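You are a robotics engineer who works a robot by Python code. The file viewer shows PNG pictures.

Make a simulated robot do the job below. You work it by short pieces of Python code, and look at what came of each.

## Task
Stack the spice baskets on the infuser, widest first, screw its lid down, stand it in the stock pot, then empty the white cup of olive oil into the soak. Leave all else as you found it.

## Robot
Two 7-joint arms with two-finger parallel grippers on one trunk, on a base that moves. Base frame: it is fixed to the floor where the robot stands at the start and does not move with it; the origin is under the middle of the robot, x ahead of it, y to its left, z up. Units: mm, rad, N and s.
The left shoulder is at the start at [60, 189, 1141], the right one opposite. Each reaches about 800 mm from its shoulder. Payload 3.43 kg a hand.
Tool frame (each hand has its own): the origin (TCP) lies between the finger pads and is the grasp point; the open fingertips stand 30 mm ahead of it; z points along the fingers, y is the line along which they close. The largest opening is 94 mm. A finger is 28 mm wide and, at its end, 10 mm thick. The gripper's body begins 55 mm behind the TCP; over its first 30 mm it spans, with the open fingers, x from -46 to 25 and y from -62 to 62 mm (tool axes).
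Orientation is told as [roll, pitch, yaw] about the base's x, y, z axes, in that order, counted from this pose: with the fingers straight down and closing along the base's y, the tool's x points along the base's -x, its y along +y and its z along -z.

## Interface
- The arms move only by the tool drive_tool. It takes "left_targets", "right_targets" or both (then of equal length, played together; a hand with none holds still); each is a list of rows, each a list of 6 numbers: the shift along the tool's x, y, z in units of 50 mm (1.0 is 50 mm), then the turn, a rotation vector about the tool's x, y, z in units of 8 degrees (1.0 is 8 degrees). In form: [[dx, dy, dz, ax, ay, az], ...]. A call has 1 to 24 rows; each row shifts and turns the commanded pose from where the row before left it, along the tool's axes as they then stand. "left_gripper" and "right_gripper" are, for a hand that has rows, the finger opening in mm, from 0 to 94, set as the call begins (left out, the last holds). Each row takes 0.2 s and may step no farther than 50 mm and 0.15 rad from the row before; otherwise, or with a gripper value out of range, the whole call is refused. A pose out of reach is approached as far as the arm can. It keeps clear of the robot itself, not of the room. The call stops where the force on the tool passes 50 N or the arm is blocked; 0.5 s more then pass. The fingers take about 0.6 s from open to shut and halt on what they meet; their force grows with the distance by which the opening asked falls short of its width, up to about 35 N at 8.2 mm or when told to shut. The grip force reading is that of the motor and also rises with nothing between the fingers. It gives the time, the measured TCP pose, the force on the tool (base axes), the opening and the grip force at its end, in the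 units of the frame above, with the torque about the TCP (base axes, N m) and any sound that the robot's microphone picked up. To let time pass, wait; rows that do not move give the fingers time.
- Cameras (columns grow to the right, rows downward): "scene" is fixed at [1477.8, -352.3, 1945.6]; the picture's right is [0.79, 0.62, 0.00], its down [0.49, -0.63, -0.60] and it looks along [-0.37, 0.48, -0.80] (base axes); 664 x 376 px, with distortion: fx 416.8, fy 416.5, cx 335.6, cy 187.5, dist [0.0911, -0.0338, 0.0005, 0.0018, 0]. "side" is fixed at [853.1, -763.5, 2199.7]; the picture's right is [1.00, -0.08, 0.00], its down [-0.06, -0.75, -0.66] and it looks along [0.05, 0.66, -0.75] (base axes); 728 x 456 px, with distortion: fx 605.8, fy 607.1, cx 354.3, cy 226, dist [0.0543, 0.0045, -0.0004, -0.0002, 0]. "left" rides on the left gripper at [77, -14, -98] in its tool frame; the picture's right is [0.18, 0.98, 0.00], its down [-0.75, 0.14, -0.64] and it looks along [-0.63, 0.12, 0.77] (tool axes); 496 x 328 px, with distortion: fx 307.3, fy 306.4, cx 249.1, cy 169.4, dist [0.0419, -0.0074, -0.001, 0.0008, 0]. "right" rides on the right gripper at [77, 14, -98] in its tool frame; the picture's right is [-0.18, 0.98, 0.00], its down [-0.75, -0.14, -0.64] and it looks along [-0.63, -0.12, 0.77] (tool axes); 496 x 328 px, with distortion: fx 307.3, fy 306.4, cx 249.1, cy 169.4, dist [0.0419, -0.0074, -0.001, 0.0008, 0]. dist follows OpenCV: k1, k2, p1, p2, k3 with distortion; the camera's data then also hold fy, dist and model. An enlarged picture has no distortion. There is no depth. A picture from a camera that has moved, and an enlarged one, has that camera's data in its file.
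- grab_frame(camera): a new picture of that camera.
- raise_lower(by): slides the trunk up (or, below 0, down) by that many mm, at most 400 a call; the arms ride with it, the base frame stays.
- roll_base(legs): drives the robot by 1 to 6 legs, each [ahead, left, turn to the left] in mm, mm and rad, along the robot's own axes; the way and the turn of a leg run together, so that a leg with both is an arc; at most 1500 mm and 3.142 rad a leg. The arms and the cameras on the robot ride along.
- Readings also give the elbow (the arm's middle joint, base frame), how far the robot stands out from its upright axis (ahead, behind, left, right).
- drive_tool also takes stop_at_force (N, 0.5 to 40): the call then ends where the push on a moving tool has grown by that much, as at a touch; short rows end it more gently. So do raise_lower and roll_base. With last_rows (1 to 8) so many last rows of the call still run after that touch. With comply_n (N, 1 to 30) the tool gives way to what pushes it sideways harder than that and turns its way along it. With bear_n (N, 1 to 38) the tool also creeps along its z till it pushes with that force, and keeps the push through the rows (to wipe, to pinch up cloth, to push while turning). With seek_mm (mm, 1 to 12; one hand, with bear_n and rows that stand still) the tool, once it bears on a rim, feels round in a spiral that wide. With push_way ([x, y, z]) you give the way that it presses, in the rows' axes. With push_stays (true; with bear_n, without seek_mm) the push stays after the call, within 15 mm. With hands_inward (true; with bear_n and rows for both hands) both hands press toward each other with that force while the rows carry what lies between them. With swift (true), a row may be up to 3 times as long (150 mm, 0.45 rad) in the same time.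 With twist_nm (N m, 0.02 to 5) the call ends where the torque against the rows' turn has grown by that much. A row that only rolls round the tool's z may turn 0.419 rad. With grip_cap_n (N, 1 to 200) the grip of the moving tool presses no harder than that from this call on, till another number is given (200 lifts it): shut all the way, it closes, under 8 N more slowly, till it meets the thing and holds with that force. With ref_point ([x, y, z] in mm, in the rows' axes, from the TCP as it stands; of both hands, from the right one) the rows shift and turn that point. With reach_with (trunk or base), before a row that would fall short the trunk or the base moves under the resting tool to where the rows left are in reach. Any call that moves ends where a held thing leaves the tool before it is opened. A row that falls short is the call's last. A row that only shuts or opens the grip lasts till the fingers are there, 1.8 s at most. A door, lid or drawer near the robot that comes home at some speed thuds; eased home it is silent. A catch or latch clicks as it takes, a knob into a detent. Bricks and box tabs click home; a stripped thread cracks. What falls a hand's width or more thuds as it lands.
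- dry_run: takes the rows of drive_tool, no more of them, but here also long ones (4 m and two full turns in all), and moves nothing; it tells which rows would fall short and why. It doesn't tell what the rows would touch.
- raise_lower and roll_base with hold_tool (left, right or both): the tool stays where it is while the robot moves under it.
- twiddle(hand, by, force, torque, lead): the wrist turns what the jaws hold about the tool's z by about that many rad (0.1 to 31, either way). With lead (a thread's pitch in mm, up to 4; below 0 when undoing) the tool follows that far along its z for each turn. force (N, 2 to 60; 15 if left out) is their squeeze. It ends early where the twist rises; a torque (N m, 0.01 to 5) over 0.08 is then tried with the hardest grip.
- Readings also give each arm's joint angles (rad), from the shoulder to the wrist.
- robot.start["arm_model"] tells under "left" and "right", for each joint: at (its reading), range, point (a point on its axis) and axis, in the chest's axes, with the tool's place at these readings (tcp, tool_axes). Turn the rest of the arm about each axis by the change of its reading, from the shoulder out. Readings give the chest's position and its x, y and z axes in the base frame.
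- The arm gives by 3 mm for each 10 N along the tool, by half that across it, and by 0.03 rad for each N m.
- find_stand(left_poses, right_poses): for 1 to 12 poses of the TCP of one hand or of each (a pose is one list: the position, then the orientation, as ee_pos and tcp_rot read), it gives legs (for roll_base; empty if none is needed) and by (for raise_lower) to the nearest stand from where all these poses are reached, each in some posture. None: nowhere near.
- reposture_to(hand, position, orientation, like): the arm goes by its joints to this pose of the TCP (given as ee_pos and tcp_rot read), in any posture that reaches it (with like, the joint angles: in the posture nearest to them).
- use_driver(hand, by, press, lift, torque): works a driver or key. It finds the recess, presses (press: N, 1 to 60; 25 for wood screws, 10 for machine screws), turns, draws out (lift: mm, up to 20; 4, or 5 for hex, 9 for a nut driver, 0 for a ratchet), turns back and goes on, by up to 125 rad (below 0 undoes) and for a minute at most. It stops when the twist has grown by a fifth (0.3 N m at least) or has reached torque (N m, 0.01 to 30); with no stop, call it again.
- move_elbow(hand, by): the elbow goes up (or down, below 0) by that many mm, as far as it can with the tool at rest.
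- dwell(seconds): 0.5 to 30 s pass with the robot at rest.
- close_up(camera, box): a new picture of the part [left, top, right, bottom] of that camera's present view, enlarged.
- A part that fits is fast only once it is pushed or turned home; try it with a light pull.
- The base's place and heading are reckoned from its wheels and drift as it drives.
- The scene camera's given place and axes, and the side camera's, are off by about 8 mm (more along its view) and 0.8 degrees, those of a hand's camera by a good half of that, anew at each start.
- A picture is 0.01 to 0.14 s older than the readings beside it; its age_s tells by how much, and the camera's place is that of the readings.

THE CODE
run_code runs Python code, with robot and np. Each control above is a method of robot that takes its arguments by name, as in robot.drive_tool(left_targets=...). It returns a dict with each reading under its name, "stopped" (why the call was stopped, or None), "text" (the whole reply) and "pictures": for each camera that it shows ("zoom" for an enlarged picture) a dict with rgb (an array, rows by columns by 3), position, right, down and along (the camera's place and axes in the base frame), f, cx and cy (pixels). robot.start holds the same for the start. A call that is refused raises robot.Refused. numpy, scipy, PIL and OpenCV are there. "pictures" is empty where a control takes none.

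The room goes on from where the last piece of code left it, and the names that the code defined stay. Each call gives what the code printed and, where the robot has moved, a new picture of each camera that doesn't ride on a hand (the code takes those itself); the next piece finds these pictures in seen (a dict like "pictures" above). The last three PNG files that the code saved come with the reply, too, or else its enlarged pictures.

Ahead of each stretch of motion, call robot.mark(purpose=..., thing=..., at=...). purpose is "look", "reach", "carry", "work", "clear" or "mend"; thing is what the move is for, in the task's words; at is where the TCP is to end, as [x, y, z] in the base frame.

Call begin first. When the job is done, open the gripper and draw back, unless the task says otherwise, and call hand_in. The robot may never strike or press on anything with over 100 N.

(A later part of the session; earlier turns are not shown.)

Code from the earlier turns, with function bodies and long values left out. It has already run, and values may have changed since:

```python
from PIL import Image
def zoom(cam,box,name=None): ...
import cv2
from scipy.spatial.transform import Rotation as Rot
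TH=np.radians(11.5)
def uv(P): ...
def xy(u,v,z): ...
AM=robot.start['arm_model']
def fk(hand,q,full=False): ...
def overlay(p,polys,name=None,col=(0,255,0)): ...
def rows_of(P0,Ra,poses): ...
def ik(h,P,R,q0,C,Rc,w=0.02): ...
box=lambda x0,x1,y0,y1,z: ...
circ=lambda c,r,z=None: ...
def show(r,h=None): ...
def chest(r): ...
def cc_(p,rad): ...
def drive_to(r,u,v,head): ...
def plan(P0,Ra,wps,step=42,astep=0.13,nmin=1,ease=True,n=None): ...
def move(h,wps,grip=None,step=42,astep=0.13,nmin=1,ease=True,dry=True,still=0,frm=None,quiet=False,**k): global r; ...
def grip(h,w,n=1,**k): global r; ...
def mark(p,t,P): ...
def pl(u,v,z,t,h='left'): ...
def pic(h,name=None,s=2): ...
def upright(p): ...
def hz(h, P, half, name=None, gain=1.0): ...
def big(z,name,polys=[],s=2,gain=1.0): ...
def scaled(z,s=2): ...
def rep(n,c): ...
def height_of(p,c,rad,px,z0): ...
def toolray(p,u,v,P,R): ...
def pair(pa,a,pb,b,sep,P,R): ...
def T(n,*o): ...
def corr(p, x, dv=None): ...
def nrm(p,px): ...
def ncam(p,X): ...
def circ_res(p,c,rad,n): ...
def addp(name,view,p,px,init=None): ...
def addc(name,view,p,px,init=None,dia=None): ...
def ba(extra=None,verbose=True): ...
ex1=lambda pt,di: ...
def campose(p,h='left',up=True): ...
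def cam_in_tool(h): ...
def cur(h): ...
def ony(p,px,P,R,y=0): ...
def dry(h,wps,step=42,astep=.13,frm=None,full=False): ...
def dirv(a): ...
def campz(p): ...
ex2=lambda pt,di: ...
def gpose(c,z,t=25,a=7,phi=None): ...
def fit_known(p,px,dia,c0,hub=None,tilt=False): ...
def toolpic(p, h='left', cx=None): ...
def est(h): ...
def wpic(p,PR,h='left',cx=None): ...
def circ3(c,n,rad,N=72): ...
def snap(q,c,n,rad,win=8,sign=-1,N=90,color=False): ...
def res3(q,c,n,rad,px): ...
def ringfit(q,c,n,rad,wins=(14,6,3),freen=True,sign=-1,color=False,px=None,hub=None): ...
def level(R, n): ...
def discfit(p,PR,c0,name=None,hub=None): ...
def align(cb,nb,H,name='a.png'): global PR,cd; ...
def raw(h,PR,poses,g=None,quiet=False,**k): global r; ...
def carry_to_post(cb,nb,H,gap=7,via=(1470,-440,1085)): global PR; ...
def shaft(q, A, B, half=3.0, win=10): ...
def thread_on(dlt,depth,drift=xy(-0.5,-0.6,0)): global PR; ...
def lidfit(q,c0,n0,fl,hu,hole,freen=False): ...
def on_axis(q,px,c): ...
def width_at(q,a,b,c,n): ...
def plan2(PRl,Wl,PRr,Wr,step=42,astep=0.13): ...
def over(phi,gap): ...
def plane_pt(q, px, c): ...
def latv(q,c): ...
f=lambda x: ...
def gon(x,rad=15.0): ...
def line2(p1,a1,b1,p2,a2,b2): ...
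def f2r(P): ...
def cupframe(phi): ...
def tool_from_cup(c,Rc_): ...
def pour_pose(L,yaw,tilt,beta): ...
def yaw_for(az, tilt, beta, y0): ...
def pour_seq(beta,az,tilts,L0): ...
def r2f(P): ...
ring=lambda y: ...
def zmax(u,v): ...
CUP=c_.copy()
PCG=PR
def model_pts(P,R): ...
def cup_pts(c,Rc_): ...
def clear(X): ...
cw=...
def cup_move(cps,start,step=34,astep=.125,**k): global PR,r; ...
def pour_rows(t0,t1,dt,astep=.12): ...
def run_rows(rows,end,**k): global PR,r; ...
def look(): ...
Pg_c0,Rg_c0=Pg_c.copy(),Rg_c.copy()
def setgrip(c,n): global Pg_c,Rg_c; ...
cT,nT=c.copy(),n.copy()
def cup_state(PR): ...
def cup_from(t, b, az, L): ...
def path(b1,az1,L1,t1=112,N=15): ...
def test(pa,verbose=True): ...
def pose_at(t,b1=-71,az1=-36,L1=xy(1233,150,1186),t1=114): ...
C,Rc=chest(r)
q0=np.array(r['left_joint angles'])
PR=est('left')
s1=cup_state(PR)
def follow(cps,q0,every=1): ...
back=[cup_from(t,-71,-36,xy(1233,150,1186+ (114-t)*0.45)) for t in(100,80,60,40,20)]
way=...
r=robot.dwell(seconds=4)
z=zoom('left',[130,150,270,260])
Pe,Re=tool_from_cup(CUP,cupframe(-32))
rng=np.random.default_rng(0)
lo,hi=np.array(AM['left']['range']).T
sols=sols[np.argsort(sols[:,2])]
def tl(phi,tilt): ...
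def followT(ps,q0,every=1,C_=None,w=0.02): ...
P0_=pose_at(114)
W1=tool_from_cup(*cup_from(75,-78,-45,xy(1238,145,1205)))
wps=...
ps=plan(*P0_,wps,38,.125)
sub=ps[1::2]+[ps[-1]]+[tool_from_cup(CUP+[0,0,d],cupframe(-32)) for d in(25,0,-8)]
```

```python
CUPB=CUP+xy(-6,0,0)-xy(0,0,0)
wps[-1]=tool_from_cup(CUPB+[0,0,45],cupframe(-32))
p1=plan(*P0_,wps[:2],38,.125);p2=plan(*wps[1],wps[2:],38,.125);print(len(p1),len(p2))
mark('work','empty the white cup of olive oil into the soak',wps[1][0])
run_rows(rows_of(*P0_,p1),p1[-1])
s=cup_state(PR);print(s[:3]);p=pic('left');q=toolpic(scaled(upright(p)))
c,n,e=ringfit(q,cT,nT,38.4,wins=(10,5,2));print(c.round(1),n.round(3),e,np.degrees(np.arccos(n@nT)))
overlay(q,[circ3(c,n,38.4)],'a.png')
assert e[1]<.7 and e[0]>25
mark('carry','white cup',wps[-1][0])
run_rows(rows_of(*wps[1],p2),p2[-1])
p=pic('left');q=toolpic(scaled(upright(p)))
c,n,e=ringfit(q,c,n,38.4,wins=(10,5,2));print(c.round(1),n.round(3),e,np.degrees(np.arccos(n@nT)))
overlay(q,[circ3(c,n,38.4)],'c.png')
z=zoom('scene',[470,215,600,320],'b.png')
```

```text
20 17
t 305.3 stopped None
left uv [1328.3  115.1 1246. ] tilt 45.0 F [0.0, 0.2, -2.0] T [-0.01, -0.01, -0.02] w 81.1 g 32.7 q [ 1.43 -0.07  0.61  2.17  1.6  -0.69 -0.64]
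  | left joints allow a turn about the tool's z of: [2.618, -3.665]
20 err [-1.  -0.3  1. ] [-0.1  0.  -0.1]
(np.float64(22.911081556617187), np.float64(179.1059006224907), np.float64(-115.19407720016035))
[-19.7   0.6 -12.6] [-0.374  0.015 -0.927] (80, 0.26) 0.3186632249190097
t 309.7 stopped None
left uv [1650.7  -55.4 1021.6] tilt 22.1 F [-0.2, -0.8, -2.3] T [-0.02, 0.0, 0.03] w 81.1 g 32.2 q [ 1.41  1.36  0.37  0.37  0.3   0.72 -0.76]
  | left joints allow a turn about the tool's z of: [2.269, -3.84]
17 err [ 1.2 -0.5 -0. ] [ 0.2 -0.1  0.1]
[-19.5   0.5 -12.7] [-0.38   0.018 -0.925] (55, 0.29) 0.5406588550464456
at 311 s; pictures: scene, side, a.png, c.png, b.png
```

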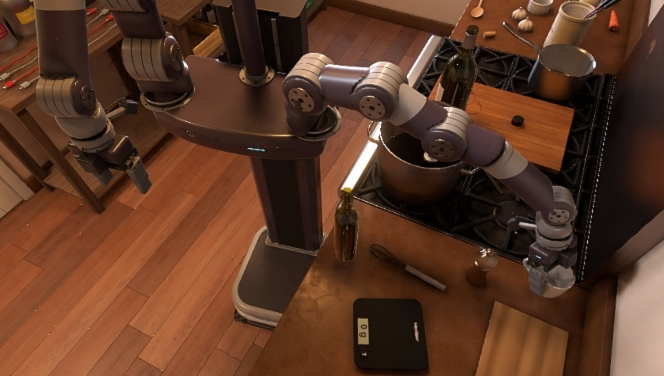

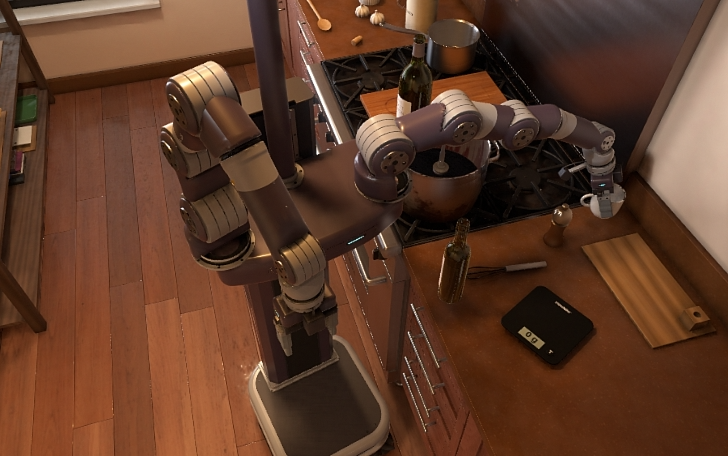

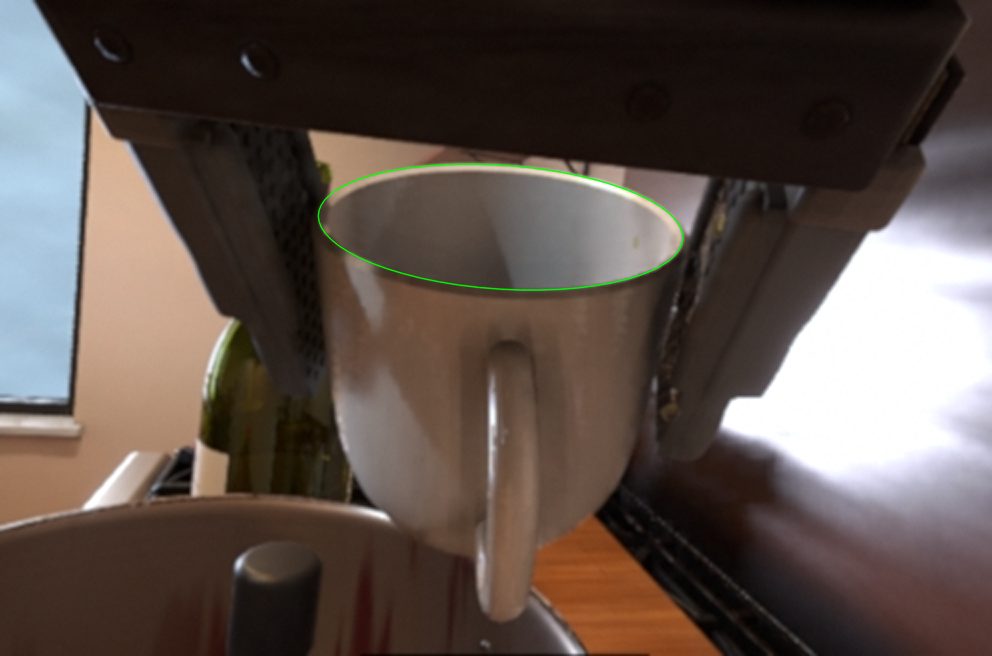

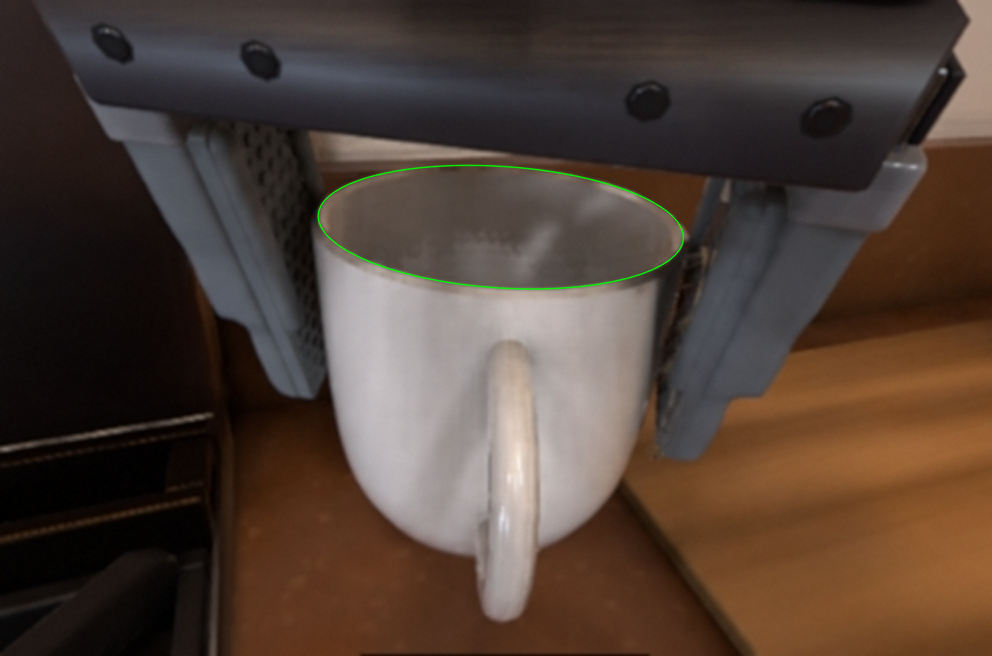

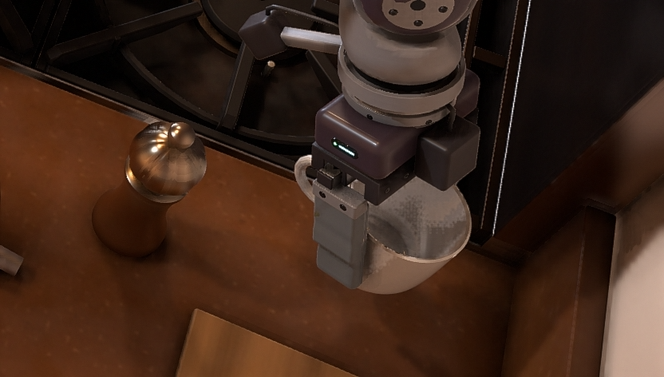

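```python
Pa,Ra_=wps[-1]
ds=[6,16,26,33,37,39.5,41,42,43,44,45,46,47,48,49,50,51]
ps=[(Pa-[0,0,d],Ra_) for d in ds];rows=rows_of(Pa,Ra_,ps)
mark('carry','white cup',Pa-[0,0,45])
run_rows(rows,(Pa-[0,0,45],Ra_),stop_at_force=3.0)
print(r['text'][:600])
p=pic('left');q=toolpic(scaled(upright(p)))
c,n,e=ringfit(q,cT,nT,38.4,wins=(10,5,2));print(c.round(1),n.round(3),e,np.degrees(np.arccos(n@nT)))
overlay(q,[circ3(c,n,38.4)],'c.png')
z=zoom('scene',[470,230,600,335],'b.png');z=zoom('side',[540,170,660,260],'a.png')
```

```text
t 315.7 stopped stopped in row 17 (left hand): the force on the tool changed by as much as was asked; the commanded pose now lies on the row's line, as far along as the tool got
left uv [1649.4  -56.4  974.2] tilt 22.1 F [-0.2, -0.7, -0.9] T [-0.01, -0.03, 0.0] w 81.1 g 31.6 q [ 1.41  1.62  0.15  0.35  0.3   0.71 -0.77]
  | left joints allow a turn about the tool's z of: [2.269, -3.665]
  | stopped in row 17 (left hand): the force on the tool changed by as much as was asked; the commanded pose now lies on the row's line, as far along as the tool got
17 err [-0.3 -0.7 -1.5] [ 0.1 -0.1  0.2]
t: 315.7
left_ee_pos: [1627.5, 273.6, 974.2]
left_tcp_rot: [0.014, -0.385, -0.359]
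left_ft_force: [-0.2, -0.7, -0.9]
left_torque: [-0.01, -0.03, 0.0]
left_width: 81.1
left_gripper_force: 31.6
left_joint angles: [1.408, 1.618, 0.154, 0.347, 0.3, 0.709, -0.768]
left_elbow: [1306.5, 243.1, 1276.9]
right_ee_pos: [819.8, -201.3, 1278.1]
right_tcp_rot: [0.002, 0.001, -1.201]
right_ft_force: [0.3, 0.5, -1.0]
right_torque: [0.06, 0.03, -0.03]
right_width: 76.1
right_gripper_force: 0.1
right_joint angles: [-0.201, -0.037, 0.342, 2.056, 0.005, 0.782, 0.202]
right_elbow: [700.2, -21.8, 1651.4]
left joint
[-19.7   0.6 -12.6] [-0.376  0.017 -0.926] (62, 0.22) 0.3805127854389612
at 317 s; pictures: scene, side, c.png, b.png, a.png
```

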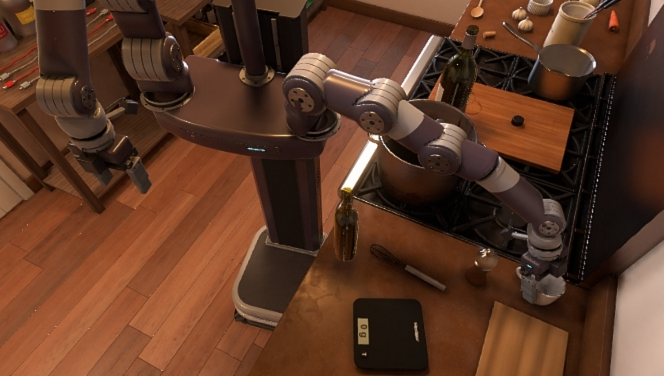

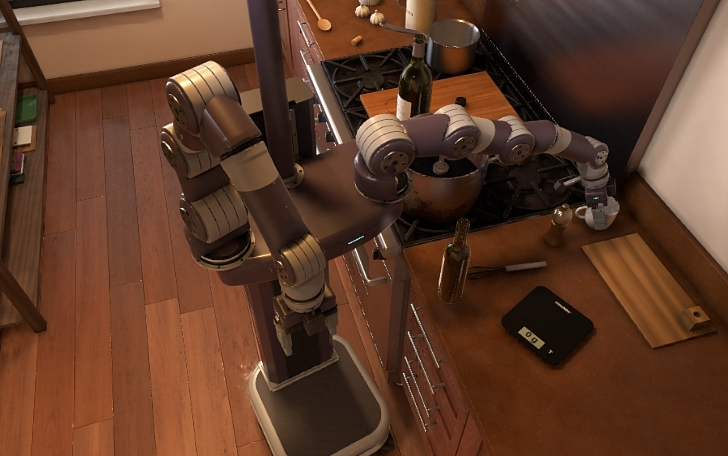

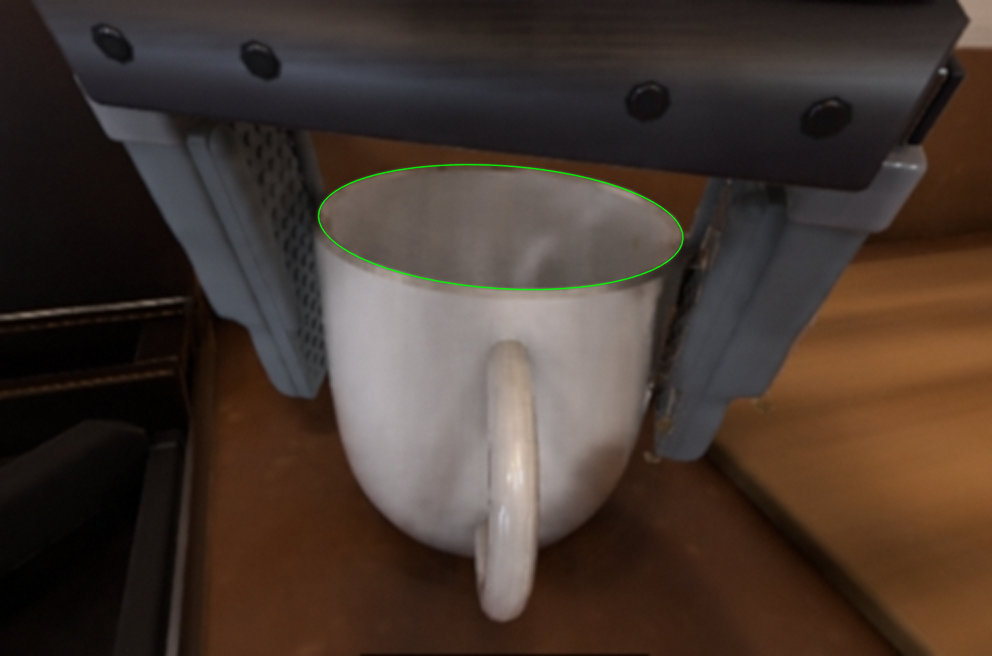

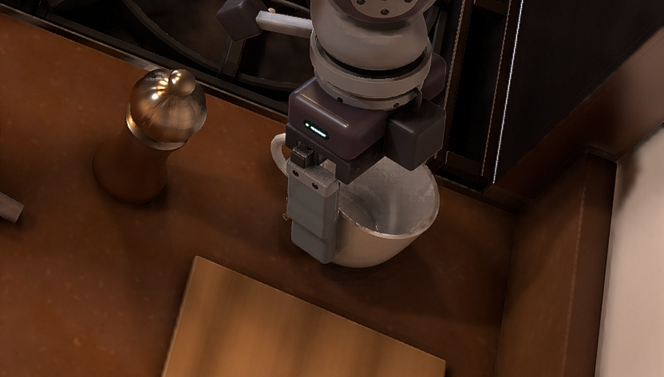

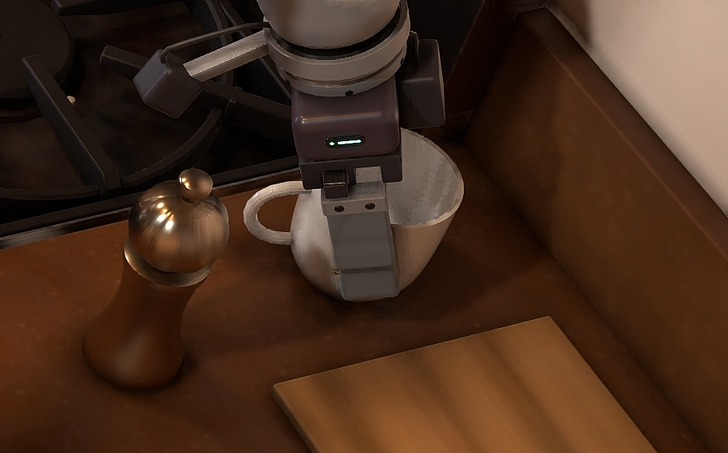

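```python
P,R=PR
w=[(P-R[:,2]*25+[0,0,30],R),(xy(1600,-25,1130),tl(-22,32))]
pw=plan(P,R,w,36,.125)
followT(pw,np.array(r['left_joint angles']),2,chest(r)[0])
mark('clear','white cup',w[-1][0])
r=robot.drive_tool(left_targets=[[0.]*6]*2,left_gripper=94);show(r,'left')
assert r['left_width']>90,r['left_width']
run_rows(rows_of(P,R,pw),pw[-1])
pic('left','c.png');z=zoom('scene',[470,230,600,335],'b.png');z=zoom('side',[540,170,660,260],'a.png')
```

```text
0 [1648.  -56.  988.] t0 b-94 [ 1.41  1.52  0.23  0.4   0.31  0.68 -0.78] 0 0 elb [1336.  -20. 1296.] [184. 296.  33. 353. 428.]
2 [1637.  -50. 1044.] t2 b-174 [ 1.42  1.17  0.45  0.61  0.37  0.58 -0.84] 0 0 elb [1330.  -16. 1371.] [170. 283.  52. 344. 412.]
4 [1615.  -35. 1103.] t7 b179 [ 1.45  0.79  0.71  0.81  0.57  0.43 -0.97] 0 0 elb [1301.   -7. 1439.] [144. 257.  53. 321. 374.]
6 [1600.  -25. 1130.] t10 b178 [ 1.48  0.62  0.83  0.88  0.69  0.38 -1.06] 0 0 elb [1280.   -2. 1465.] [132. 242.  58. 308. 354.]
t 318.7 stopped None
left uv [1649.5  -55.2  975.3] tilt 22.1 F [-0.4, 0.7, -0.1] T [0.01, -0.04, 0.04] w 94.3 g 0.1 q [ 1.41  1.61  0.16  0.35  0.3   0.71 -0.77]
  | left joints allow a turn about the tool's z of: [2.269, -3.665]
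t 320.9 stopped None
left uv [1600.4  -21.3 1128.7] tilt 32.2 F [0.5, 0.1, 0.3] T [-0.01, 0.02, -0.03] w 94.3 g 0.0 q [ 1.48  0.62  0.87  0.84  0.7   0.39 -1.08]
  | left joints allow a turn about the tool's z of: [2.269, -4.538]
7 err [ 0.4  2.3 -0.8] [ 0.  -0.1 -0.1]
at 322 s; pictures: scene, side, c.png, b.png, a.png
```

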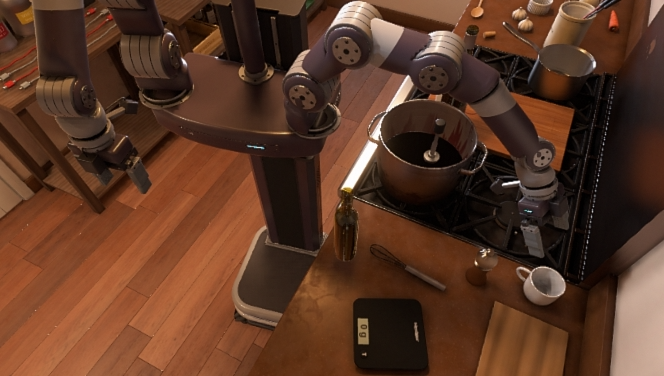

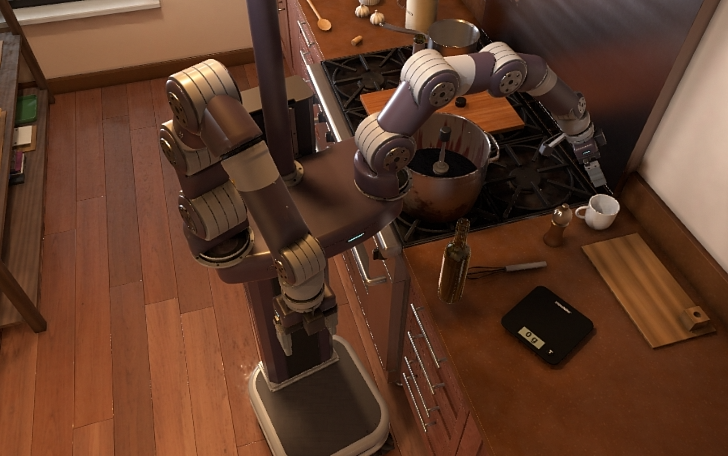

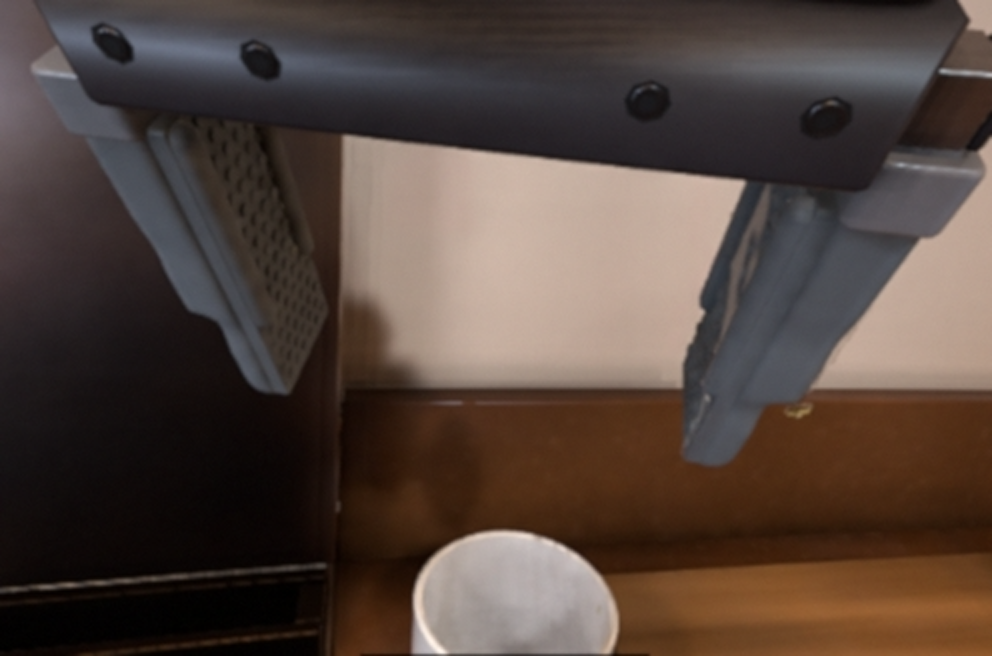

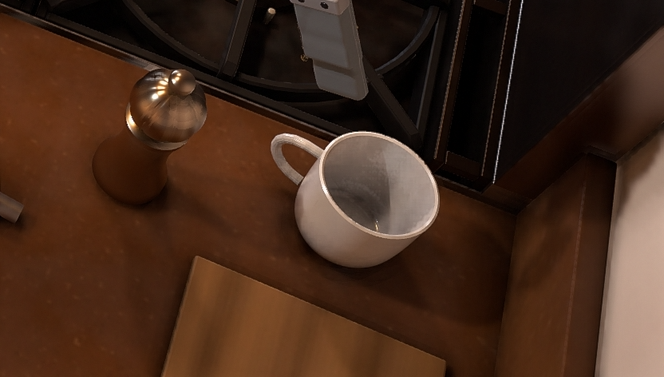

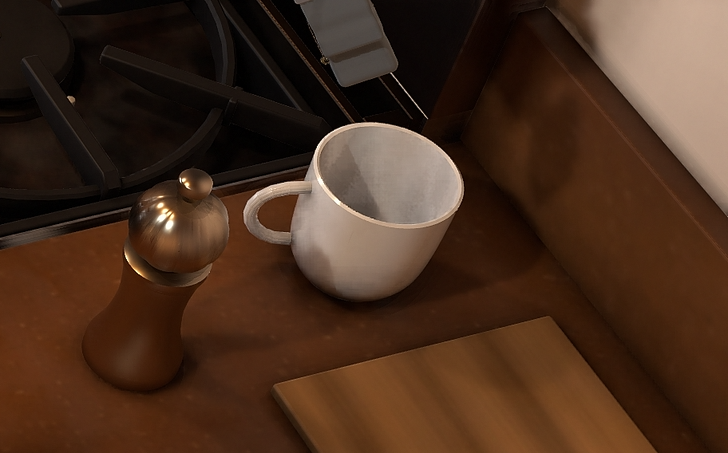

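```python
ims=[]
for cam in('scene','side'):
    a=robot.start['pictures'][cam]['rgb'];b=robot.grab_frame(camera=cam)['pictures'][cam]['rgb']
    ims.append(np.hstack([a,b]))
Image.fromarray(ims[0]).save('a.png');Image.fromarray(ims[1]).save('b.png')
z1=zoom('scene',[335,85,515,235])['rgb'];z2=zoom('side',[385,100,535,250])['rgb']
H=min(z1.shape[0],z2.shape[0]);f=lambda z:cv2.resize(z,(int(z.shape[1]*500/z.shape[0]),500),interpolation=cv2.INTER_CUBIC)
Image.fromarray(np.clip(np.hstack([f(z1),f(z2)])*1.5,0,255).astype(np.uint8)).save('c.png')
```

```text
at 326 s; pictures: a.png, b.png, c.png
```

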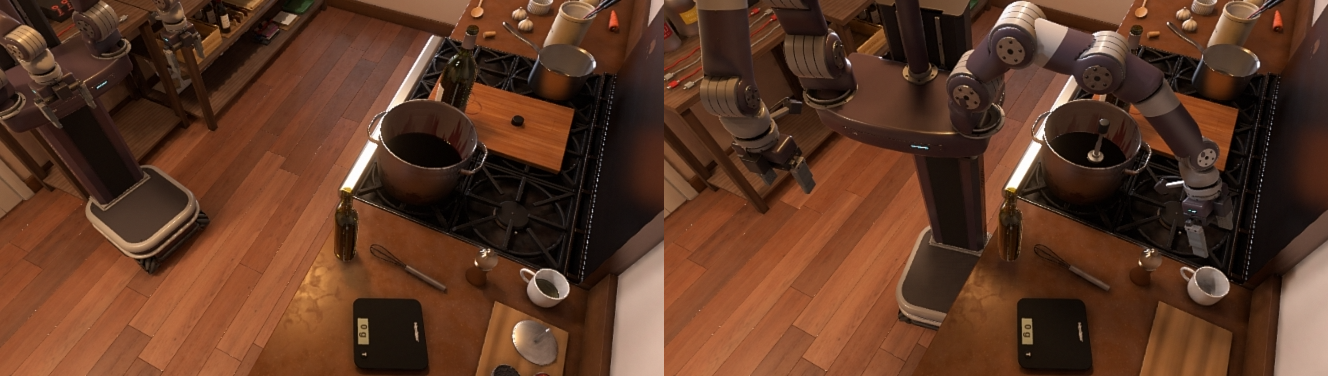

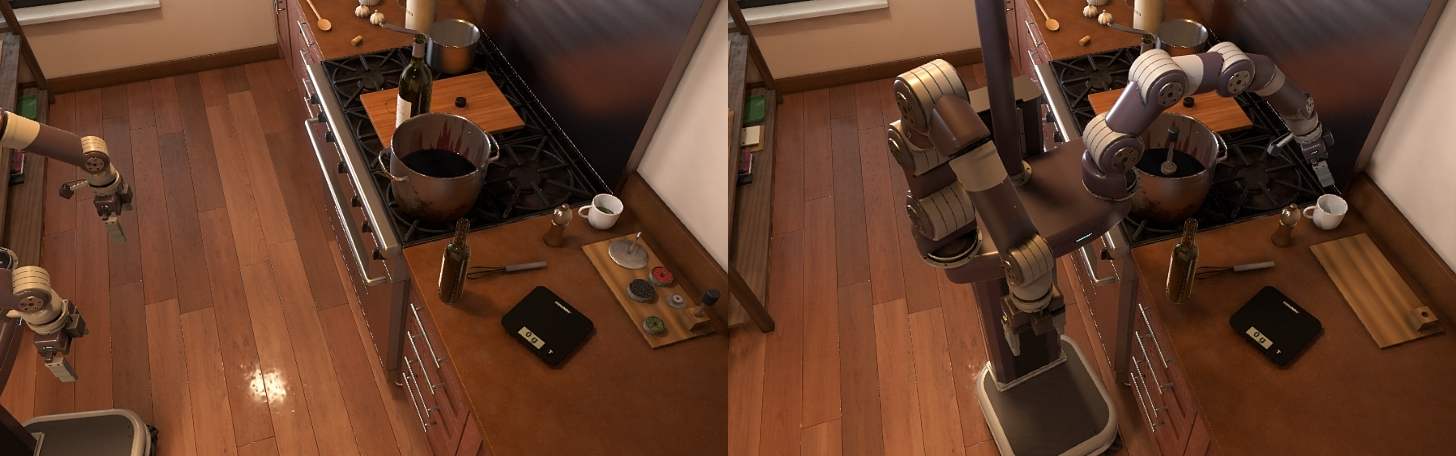

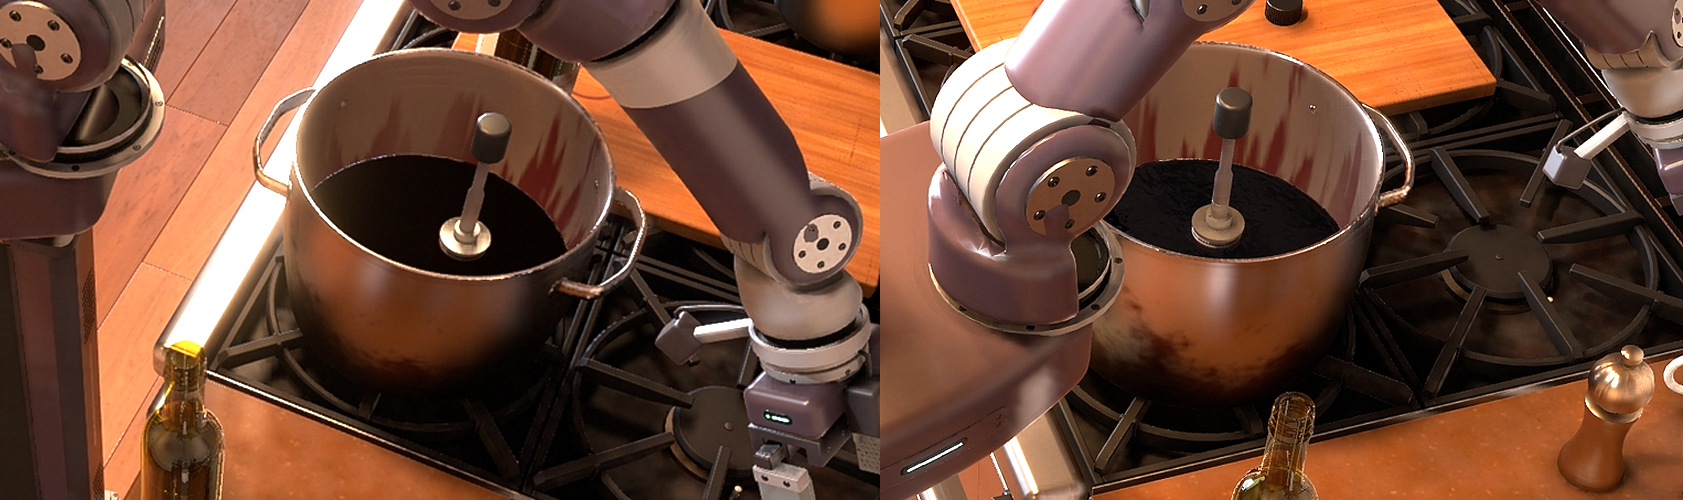

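Request:
hand_in()

```text
Handed in.
```

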